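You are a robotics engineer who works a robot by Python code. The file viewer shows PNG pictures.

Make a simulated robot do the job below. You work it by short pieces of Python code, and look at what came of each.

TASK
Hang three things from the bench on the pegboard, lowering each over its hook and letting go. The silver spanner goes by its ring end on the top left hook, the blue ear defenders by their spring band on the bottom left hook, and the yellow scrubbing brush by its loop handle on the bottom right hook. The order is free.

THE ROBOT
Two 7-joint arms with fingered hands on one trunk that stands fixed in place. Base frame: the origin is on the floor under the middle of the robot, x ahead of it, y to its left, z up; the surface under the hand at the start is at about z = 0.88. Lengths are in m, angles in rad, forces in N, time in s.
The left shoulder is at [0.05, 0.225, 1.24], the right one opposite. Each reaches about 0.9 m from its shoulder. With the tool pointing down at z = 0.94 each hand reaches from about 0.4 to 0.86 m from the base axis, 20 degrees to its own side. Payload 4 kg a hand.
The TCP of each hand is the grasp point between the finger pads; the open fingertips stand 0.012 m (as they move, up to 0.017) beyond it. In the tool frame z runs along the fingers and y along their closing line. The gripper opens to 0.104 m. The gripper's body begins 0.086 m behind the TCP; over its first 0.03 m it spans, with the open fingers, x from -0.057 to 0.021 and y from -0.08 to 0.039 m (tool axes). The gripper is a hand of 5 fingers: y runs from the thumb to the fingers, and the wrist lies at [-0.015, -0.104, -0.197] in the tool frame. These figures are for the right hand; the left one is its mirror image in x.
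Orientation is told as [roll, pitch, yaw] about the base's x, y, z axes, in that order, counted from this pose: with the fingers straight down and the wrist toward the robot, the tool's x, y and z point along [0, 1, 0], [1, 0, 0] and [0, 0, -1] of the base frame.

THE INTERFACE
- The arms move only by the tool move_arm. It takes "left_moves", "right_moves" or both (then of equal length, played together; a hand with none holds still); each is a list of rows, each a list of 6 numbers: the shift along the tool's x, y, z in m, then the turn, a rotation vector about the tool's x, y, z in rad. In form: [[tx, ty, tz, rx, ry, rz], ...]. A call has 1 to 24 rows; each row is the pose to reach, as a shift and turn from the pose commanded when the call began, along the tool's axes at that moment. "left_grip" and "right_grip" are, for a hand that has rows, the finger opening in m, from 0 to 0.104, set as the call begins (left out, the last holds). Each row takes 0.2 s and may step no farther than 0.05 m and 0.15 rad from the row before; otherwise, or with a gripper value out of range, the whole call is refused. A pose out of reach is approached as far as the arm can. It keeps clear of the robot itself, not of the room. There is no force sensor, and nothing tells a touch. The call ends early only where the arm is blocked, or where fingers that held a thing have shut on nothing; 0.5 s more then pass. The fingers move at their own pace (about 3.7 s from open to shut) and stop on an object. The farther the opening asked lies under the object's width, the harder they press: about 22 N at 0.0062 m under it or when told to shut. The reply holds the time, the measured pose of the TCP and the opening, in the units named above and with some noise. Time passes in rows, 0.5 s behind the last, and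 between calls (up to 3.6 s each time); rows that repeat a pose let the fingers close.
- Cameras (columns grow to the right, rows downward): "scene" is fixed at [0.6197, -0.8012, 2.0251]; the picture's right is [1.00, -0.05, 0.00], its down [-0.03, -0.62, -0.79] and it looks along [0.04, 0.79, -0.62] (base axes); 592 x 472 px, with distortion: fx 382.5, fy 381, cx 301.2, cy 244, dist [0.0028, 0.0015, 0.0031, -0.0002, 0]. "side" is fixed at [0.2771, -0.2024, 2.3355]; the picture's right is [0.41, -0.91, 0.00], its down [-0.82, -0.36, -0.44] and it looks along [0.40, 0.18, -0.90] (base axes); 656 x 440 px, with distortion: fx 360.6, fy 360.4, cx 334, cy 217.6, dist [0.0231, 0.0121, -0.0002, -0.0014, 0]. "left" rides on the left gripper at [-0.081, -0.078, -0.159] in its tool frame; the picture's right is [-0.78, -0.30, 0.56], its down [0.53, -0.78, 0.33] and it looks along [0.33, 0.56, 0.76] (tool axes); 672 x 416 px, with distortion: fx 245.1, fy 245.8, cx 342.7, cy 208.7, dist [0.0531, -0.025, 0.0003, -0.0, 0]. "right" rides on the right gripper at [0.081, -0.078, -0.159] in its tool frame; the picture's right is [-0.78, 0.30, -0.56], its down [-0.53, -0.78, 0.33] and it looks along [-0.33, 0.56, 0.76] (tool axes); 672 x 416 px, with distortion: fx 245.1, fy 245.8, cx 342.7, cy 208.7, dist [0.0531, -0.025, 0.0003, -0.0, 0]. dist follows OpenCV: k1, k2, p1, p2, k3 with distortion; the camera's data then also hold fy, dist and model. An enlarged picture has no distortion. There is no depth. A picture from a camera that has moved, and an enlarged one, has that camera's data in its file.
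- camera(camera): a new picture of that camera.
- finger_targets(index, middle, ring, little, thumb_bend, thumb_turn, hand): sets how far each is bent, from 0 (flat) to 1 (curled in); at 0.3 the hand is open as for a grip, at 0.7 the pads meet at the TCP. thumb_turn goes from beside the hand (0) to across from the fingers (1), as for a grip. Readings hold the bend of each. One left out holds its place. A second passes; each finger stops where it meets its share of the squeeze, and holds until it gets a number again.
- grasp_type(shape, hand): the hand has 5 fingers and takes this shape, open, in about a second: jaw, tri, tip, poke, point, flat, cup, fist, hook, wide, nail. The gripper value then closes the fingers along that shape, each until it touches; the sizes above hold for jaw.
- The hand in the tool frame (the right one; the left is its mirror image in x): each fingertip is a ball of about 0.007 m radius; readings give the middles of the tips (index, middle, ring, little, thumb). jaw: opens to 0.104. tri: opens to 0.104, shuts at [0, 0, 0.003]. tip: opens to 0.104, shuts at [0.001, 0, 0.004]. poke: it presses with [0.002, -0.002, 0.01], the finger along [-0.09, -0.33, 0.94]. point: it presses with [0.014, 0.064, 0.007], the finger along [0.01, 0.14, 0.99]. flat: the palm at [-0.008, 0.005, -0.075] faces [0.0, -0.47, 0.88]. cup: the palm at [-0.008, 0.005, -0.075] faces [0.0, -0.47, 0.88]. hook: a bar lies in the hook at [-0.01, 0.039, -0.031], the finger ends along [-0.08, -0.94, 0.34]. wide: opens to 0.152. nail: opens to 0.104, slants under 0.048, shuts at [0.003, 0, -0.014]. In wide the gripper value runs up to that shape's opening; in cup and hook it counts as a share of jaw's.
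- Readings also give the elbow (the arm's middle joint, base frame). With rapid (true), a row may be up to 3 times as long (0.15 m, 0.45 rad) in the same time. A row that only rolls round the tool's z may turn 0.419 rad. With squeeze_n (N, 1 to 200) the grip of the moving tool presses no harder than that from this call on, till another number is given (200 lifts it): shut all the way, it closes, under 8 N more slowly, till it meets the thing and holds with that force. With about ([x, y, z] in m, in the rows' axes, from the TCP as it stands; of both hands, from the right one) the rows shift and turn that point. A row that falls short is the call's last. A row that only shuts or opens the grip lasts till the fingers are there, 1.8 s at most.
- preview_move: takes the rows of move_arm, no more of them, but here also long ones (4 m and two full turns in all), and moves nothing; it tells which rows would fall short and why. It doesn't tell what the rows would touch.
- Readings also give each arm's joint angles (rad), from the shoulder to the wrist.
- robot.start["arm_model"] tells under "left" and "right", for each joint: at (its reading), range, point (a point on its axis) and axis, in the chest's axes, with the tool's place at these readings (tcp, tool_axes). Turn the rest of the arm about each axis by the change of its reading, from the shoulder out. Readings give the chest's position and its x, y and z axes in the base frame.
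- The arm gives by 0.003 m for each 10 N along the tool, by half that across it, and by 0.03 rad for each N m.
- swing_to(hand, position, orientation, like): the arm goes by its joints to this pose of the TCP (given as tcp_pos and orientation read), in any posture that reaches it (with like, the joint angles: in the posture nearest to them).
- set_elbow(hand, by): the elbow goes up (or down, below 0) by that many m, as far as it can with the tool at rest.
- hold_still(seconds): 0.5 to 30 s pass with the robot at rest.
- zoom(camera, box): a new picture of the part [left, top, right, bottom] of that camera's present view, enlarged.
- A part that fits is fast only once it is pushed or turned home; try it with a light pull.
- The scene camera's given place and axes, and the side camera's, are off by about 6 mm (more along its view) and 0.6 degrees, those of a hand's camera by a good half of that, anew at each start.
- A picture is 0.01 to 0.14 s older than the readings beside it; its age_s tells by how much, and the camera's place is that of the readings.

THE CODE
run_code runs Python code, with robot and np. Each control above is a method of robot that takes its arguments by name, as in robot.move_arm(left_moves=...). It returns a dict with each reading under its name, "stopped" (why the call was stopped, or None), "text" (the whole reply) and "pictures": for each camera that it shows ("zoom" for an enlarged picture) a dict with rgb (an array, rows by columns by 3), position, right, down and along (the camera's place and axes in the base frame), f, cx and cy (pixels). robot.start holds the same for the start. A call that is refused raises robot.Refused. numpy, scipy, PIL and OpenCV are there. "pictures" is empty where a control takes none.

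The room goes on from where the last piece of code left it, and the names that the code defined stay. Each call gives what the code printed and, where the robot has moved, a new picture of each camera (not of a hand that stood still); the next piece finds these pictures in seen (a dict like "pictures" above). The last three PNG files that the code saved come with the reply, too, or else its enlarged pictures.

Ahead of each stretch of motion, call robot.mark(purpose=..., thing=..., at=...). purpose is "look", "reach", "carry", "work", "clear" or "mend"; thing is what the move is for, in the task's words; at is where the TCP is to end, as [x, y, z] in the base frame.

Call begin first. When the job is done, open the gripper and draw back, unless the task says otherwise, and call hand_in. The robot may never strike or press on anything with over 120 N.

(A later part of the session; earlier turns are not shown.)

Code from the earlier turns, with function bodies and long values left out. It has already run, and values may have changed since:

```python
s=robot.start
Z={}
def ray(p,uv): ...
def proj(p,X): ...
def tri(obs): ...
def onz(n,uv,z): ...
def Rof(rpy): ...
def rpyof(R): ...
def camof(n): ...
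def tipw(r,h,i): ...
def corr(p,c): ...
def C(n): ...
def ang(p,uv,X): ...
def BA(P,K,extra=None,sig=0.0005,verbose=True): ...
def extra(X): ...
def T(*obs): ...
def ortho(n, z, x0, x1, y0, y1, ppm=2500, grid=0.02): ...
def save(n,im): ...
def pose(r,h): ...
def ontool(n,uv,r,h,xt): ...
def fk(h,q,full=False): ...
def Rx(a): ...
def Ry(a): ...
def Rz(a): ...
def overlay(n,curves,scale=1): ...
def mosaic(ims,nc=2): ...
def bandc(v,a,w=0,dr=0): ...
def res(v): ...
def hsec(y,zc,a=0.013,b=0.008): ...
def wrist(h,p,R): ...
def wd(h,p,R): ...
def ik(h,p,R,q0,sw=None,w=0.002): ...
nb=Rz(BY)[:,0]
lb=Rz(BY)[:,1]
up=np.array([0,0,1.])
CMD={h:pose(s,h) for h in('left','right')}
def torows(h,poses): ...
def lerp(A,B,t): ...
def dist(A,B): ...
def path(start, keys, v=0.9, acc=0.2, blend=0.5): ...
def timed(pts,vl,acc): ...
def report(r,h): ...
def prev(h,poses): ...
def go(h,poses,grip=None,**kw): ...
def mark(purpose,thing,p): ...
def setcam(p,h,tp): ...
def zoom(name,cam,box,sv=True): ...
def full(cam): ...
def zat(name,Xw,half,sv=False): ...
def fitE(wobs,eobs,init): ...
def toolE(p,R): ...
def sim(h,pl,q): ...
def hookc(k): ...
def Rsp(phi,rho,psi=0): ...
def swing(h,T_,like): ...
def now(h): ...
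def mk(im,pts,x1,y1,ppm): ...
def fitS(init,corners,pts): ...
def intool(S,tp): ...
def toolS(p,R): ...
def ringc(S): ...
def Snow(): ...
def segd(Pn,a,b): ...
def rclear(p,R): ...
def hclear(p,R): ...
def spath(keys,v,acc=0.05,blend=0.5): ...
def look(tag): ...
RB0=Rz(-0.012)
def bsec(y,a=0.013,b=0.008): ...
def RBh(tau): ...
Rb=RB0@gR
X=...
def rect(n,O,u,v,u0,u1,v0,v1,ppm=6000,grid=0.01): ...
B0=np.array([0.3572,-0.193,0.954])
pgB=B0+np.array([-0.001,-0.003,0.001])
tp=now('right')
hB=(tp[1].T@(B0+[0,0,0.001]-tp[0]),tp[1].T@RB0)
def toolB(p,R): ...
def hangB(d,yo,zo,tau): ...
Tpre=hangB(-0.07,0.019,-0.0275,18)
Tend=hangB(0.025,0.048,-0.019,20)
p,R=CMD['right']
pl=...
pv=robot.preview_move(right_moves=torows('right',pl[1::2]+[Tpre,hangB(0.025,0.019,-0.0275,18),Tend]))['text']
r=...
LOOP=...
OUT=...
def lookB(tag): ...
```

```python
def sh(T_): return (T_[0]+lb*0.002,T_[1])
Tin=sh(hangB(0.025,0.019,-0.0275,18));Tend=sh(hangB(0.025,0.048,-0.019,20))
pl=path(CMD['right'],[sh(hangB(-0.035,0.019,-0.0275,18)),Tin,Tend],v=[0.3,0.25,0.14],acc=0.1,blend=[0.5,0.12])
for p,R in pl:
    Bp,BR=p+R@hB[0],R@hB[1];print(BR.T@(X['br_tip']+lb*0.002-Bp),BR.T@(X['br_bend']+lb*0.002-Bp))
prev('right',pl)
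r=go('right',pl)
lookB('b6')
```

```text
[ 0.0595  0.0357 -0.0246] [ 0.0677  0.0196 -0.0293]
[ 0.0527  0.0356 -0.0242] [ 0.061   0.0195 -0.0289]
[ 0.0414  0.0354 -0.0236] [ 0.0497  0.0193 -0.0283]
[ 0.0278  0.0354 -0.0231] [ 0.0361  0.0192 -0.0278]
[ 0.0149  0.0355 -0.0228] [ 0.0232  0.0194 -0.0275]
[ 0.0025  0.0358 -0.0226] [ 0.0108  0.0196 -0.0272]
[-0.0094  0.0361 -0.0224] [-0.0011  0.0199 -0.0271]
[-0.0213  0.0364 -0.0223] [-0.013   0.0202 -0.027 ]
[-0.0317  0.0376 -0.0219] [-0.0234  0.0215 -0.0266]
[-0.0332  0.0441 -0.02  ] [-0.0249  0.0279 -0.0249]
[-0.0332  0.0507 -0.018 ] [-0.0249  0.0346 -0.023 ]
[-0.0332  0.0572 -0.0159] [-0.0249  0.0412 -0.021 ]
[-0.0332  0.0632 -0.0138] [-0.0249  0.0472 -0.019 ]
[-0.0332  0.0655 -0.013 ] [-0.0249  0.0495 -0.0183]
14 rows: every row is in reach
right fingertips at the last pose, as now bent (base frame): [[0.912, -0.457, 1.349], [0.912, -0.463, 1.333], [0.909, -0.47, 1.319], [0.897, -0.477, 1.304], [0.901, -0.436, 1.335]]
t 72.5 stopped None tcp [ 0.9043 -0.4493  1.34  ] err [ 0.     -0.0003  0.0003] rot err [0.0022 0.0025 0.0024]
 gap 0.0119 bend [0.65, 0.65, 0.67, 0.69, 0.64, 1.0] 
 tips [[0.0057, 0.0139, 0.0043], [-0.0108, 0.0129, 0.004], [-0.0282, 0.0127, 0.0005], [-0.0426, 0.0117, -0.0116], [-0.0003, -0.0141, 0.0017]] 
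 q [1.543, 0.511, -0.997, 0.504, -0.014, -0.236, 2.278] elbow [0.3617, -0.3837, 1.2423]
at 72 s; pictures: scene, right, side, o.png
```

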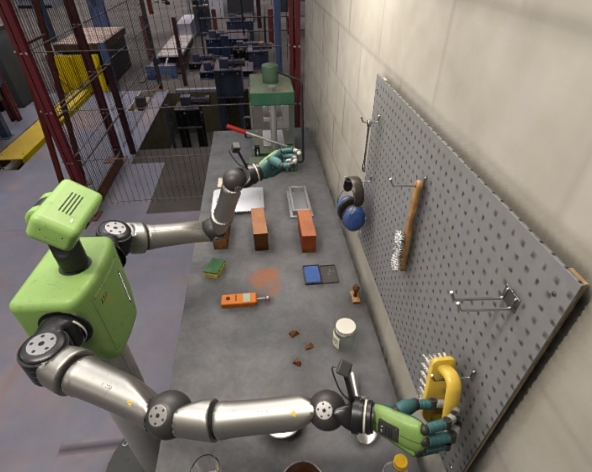

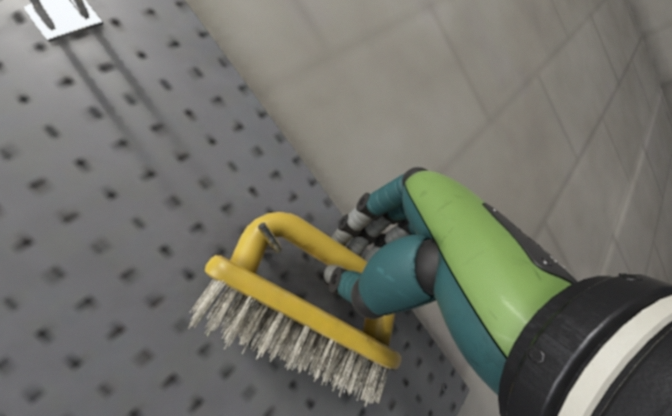

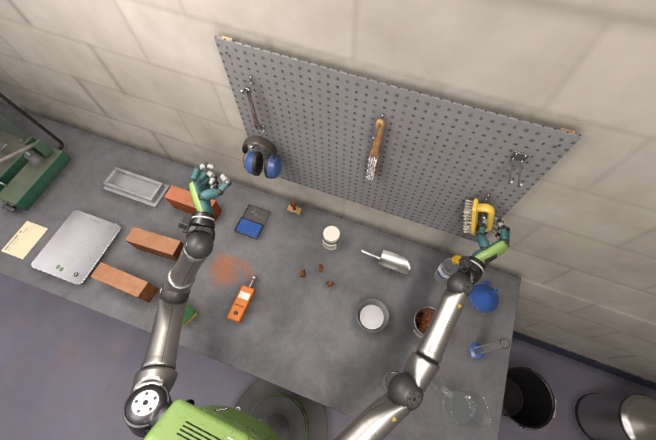

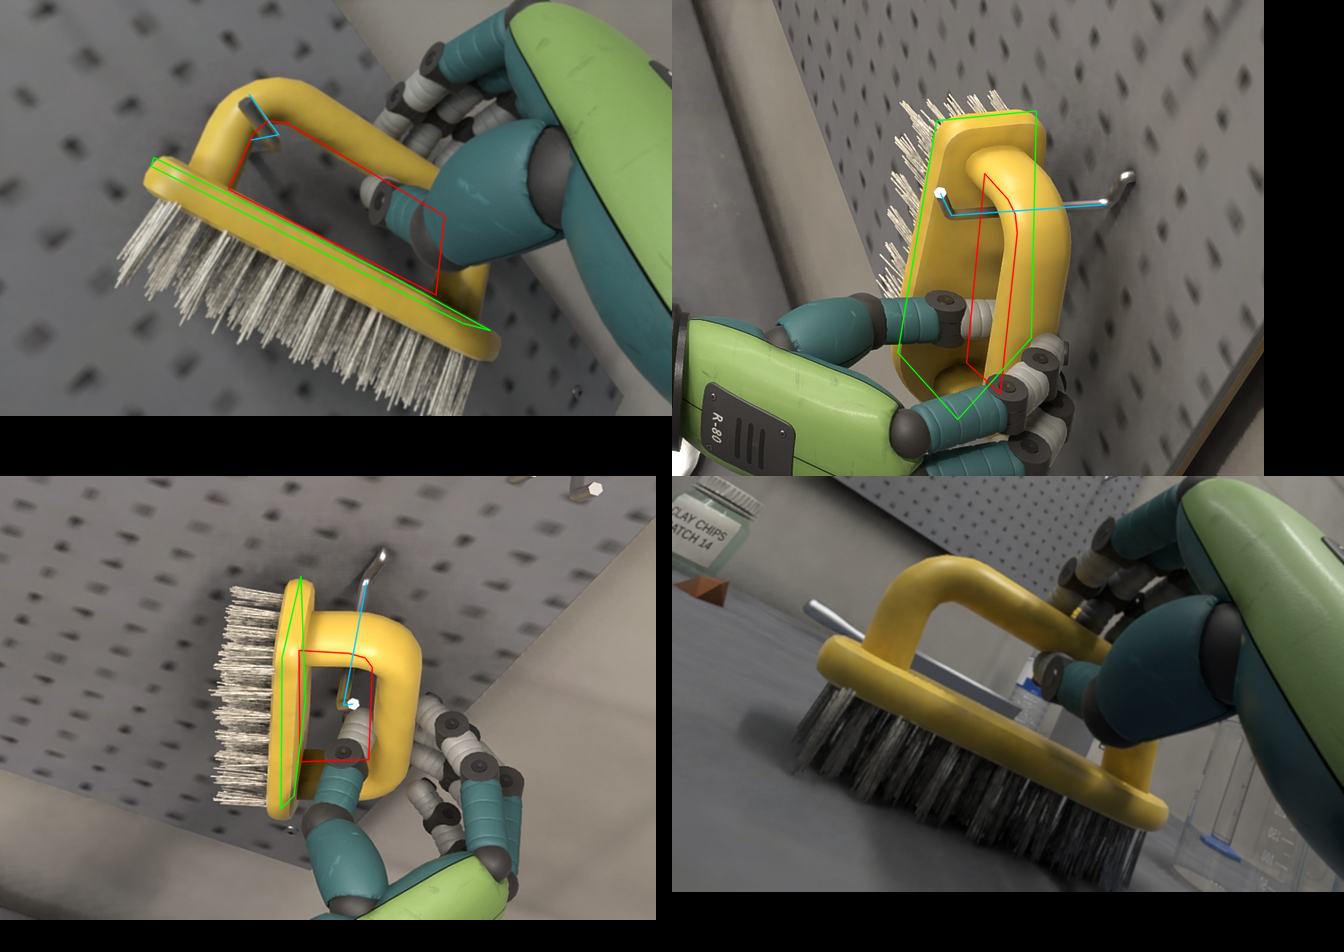

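```python
p,R=CMD['right'];p=p-up*0.0015;backB=(p-nb*0.20,R)
mark('clear','yellow scrubbing brush',backB[0])
r=go('right',[(p,R)]*3,grip=0.032)
lookB('b7')
```

```text
t 73.5 stopped None tcp [ 0.9053 -0.449   1.3384] err [0.001  0.     0.0002] rot err [-0.0037  0.0013  0.0021]
 gap 0.0257 bend [0.59, 0.59, 0.6, 0.62, 0.59, 1.0] 
 tips [[0.0063, 0.0214, 0.0046], [-0.0112, 0.0208, 0.0043], [-0.0272, 0.0205, 0.0], [-0.0429, 0.0203, -0.0122], [0.0006, -0.0214, 0.0034]] 
 q [1.538, 0.513, -0.99, 0.504, -0.03, -0.23, 2.281] elbow [0.3617, -0.3816, 1.2415]
at 74 s; pictures: scene, right, side, o.png
```

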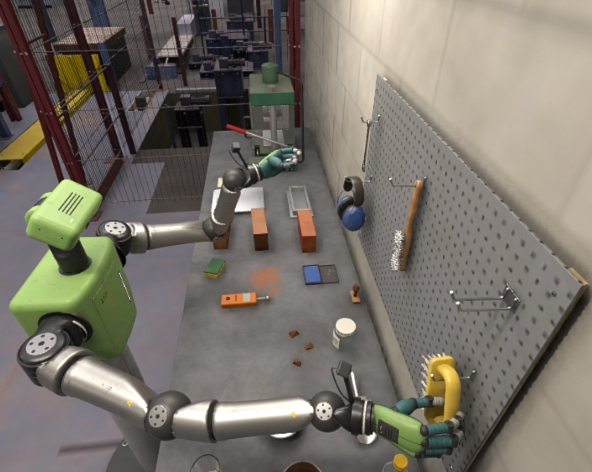

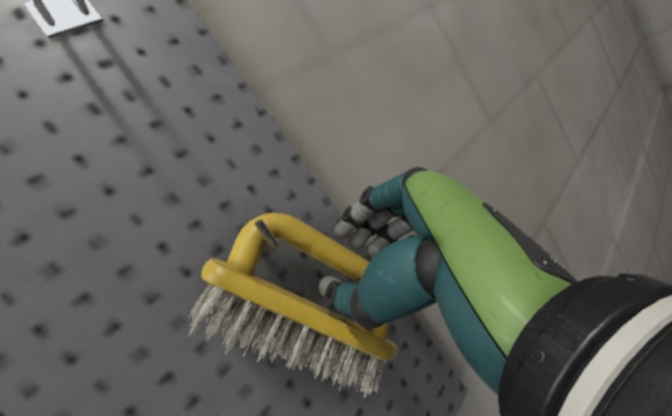

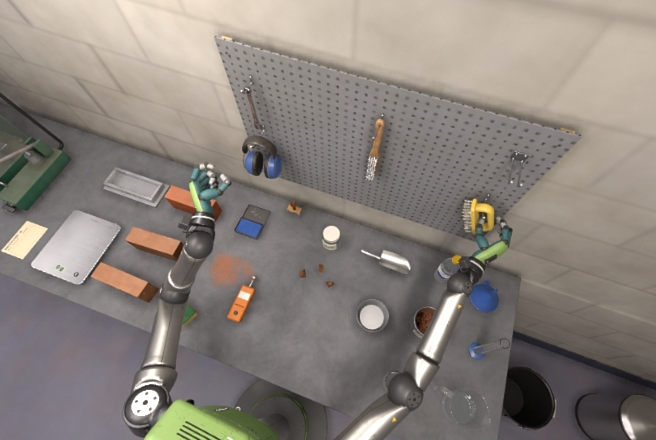

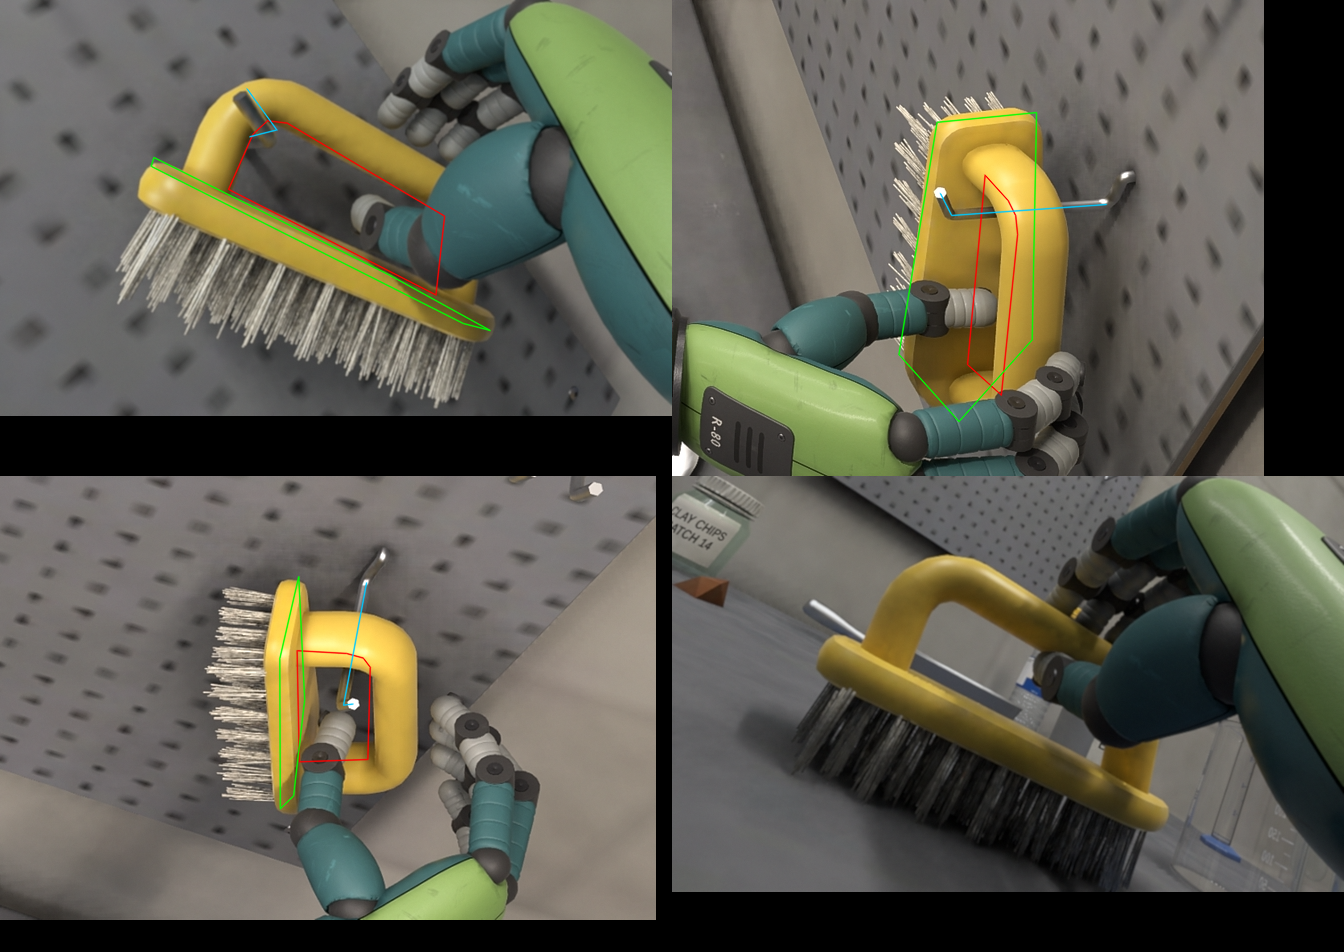

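```python
p,R=CMD['right'];zo=(R@hB[1])[:,2]
b0=(p+zo*0.004-nb*0.006,R);b1=(p+zo*0.009-nb*0.05,R);backB=(p+zo*0.01-nb*0.20,R)
mark('clear','yellow scrubbing brush',backB[0])
pl=path(CMD['right'],[b0,b1,backB],v=[0.12,0.22,0.65],acc=0.12,blend=[0.5,0.3]);prev('right',pl)
r=go('right',pl)
c=X['br_bend']+nb*0.025-up*0.04
zat('e_right',c,0.1);zat('e_scene',c,0.11);zat('e_side',c,0.11);zat('e2_scene',np.array([0.86,0.32,1.43]),0.21)
save('o',mosaic([Z[n]['rgb'] for n in('e_right','e_scene','e_side','e2_scene')]))
```

```text
14 rows: every row is in reach
right fingertips at the last pose, as now bent (base frame): [[0.716, -0.487, 1.355], [0.717, -0.493, 1.339], [0.713, -0.5, 1.323], [0.703, -0.511, 1.311], [0.7, -0.448, 1.334]]
t 76.9 stopped None tcp [ 0.7039 -0.4702  1.3417] err [-0.0013  0.0001  0.0001] rot err [-0.0015  0.0011 -0.0026]
 gap 0.0306 bend [0.58, 0.58, 0.58, 0.58, 0.58, 1.0] 
 tips [[0.0057, 0.0229, 0.0043], [-0.0107, 0.0231, 0.0042], [-0.0282, 0.0234, -0.0004], [-0.0426, 0.026, -0.0122], [0.0002, -0.0239, 0.0026]] 
 q [1.258, 1.204, -0.956, 1.646, 0.115, -0.691, 2.445] elbow [0.1888, -0.5445, 1.2104]
at 77 s; pictures: scene, right, side, o.png
```

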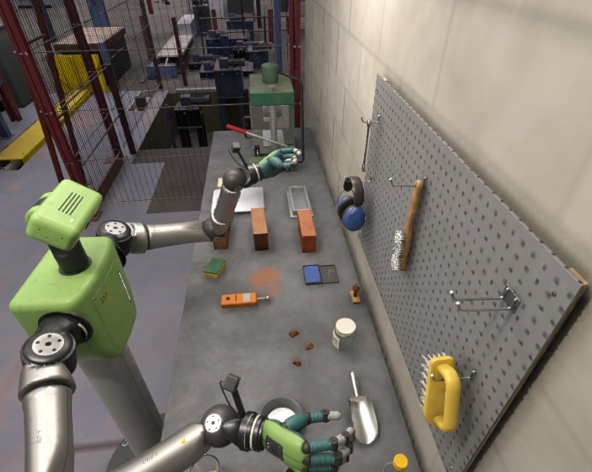

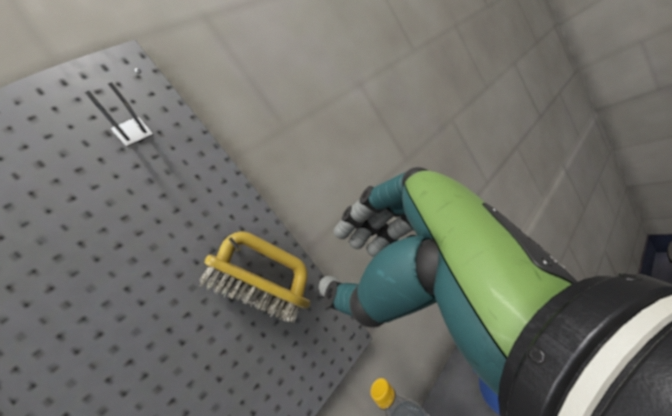

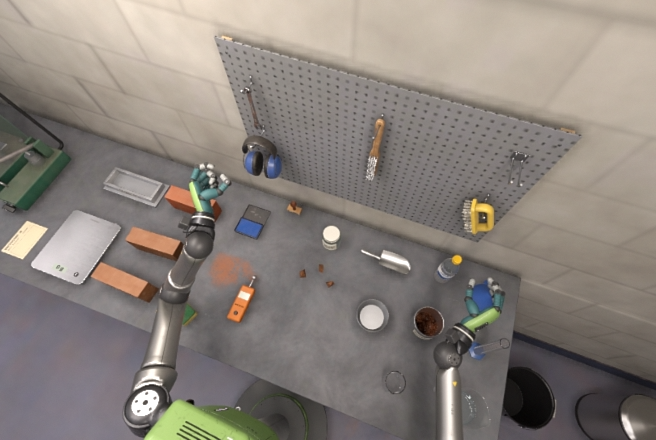

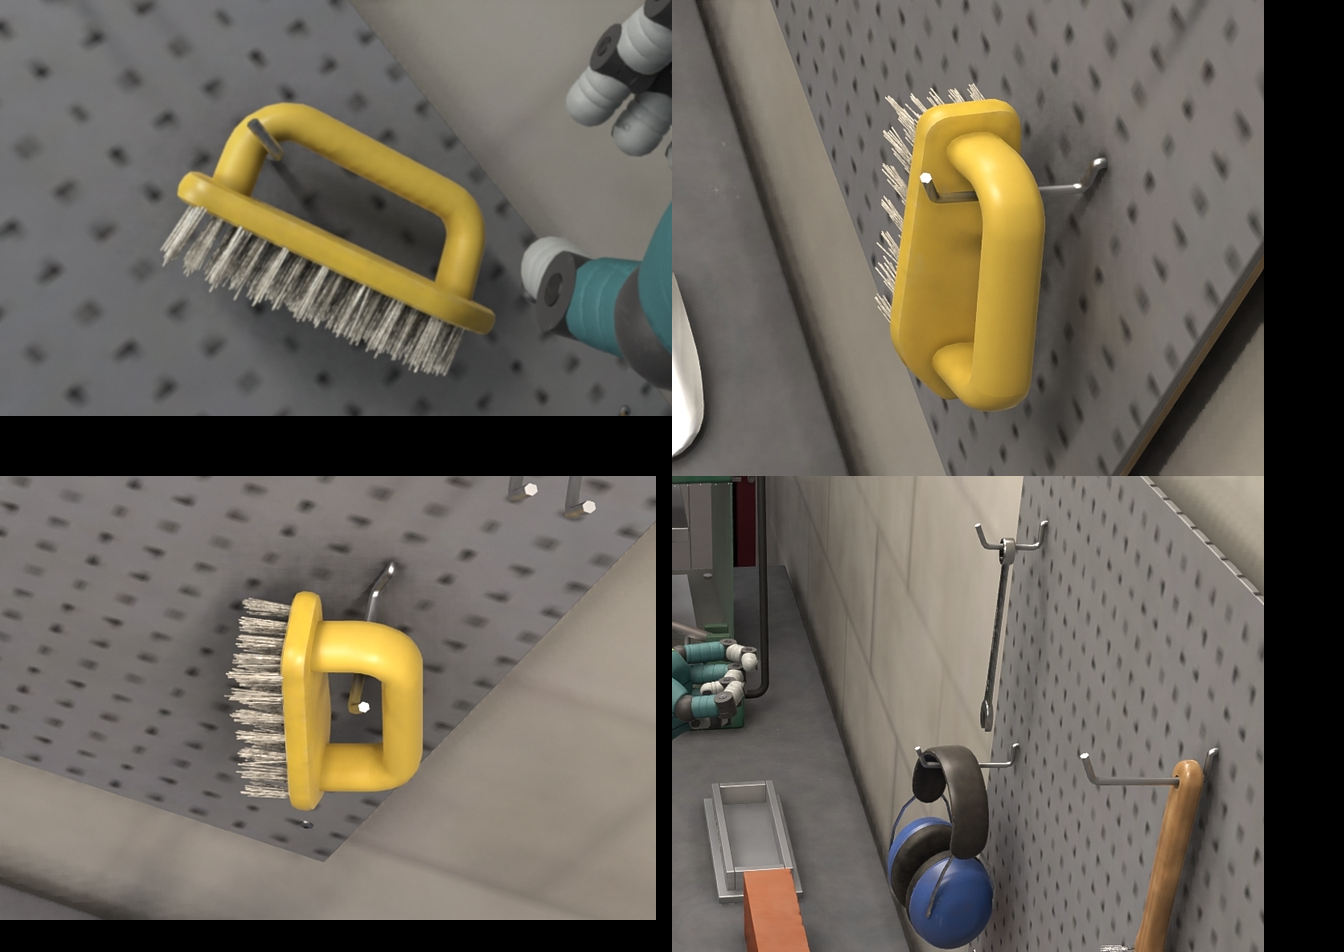

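```python
save('o',mosaic([s['pictures']['side']['rgb'],seen['side']['rgb'],s['pictures']['scene']['rgb'],seen['scene']['rgb']]))
zat('z_scene',X['button']+[0.07,0,0],0.09);save('o2',overlay('z_scene',[[X['button']],[X['ball']]]))
```

```text
at 77 s; pictures: o.png, o2.png
```

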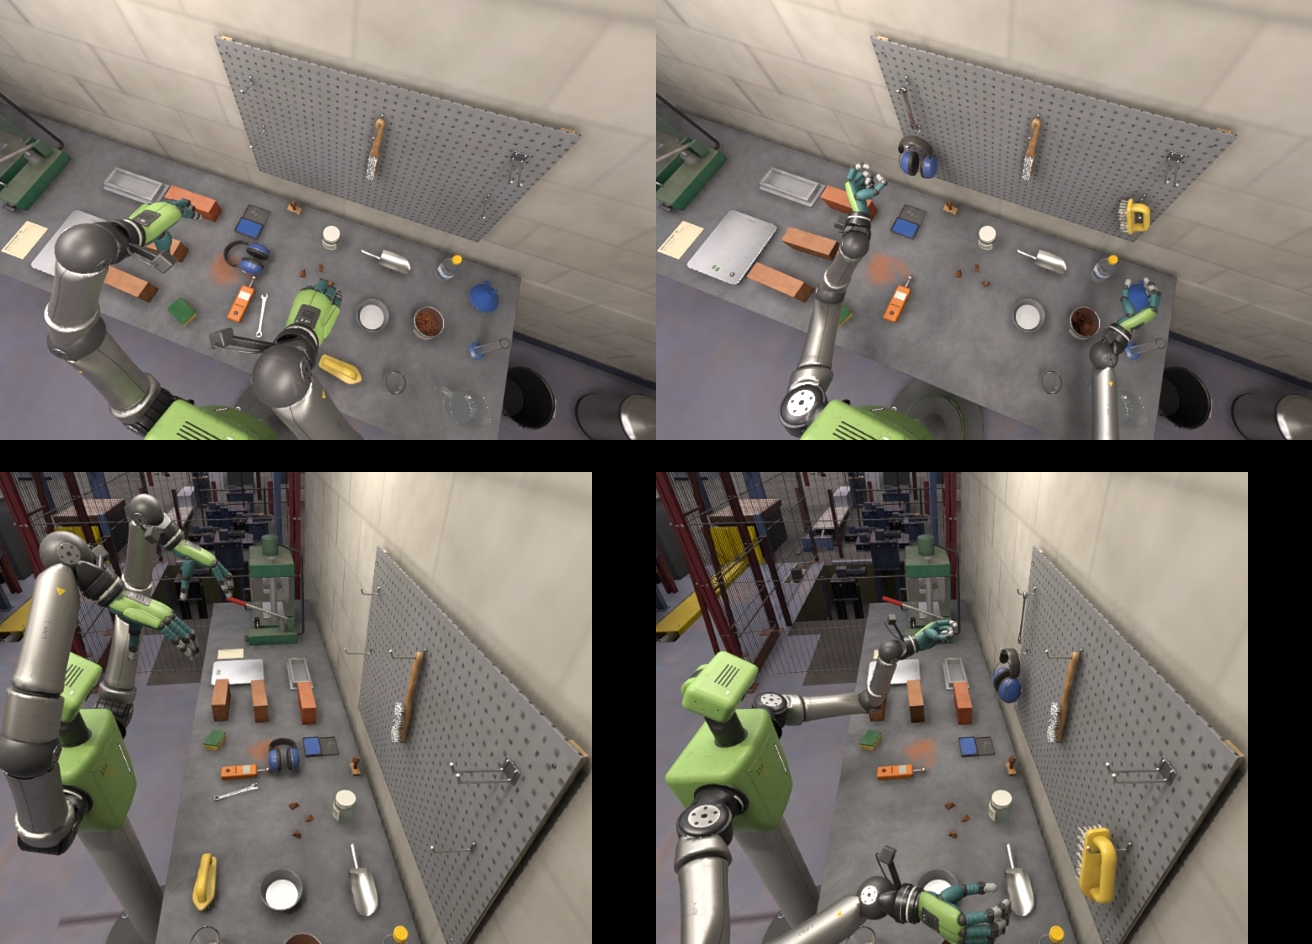

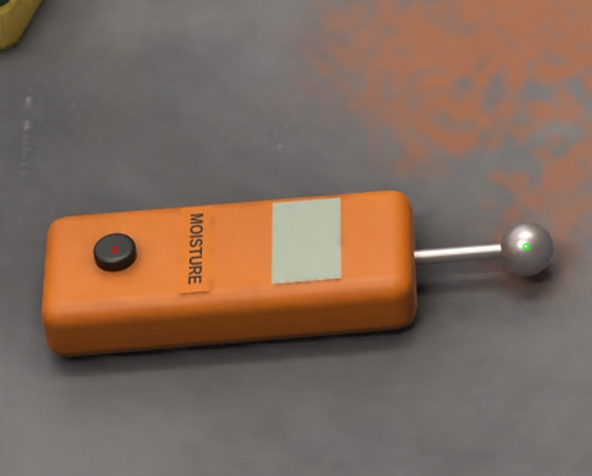

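Request:
hand_in()

```text
Handed in.
```

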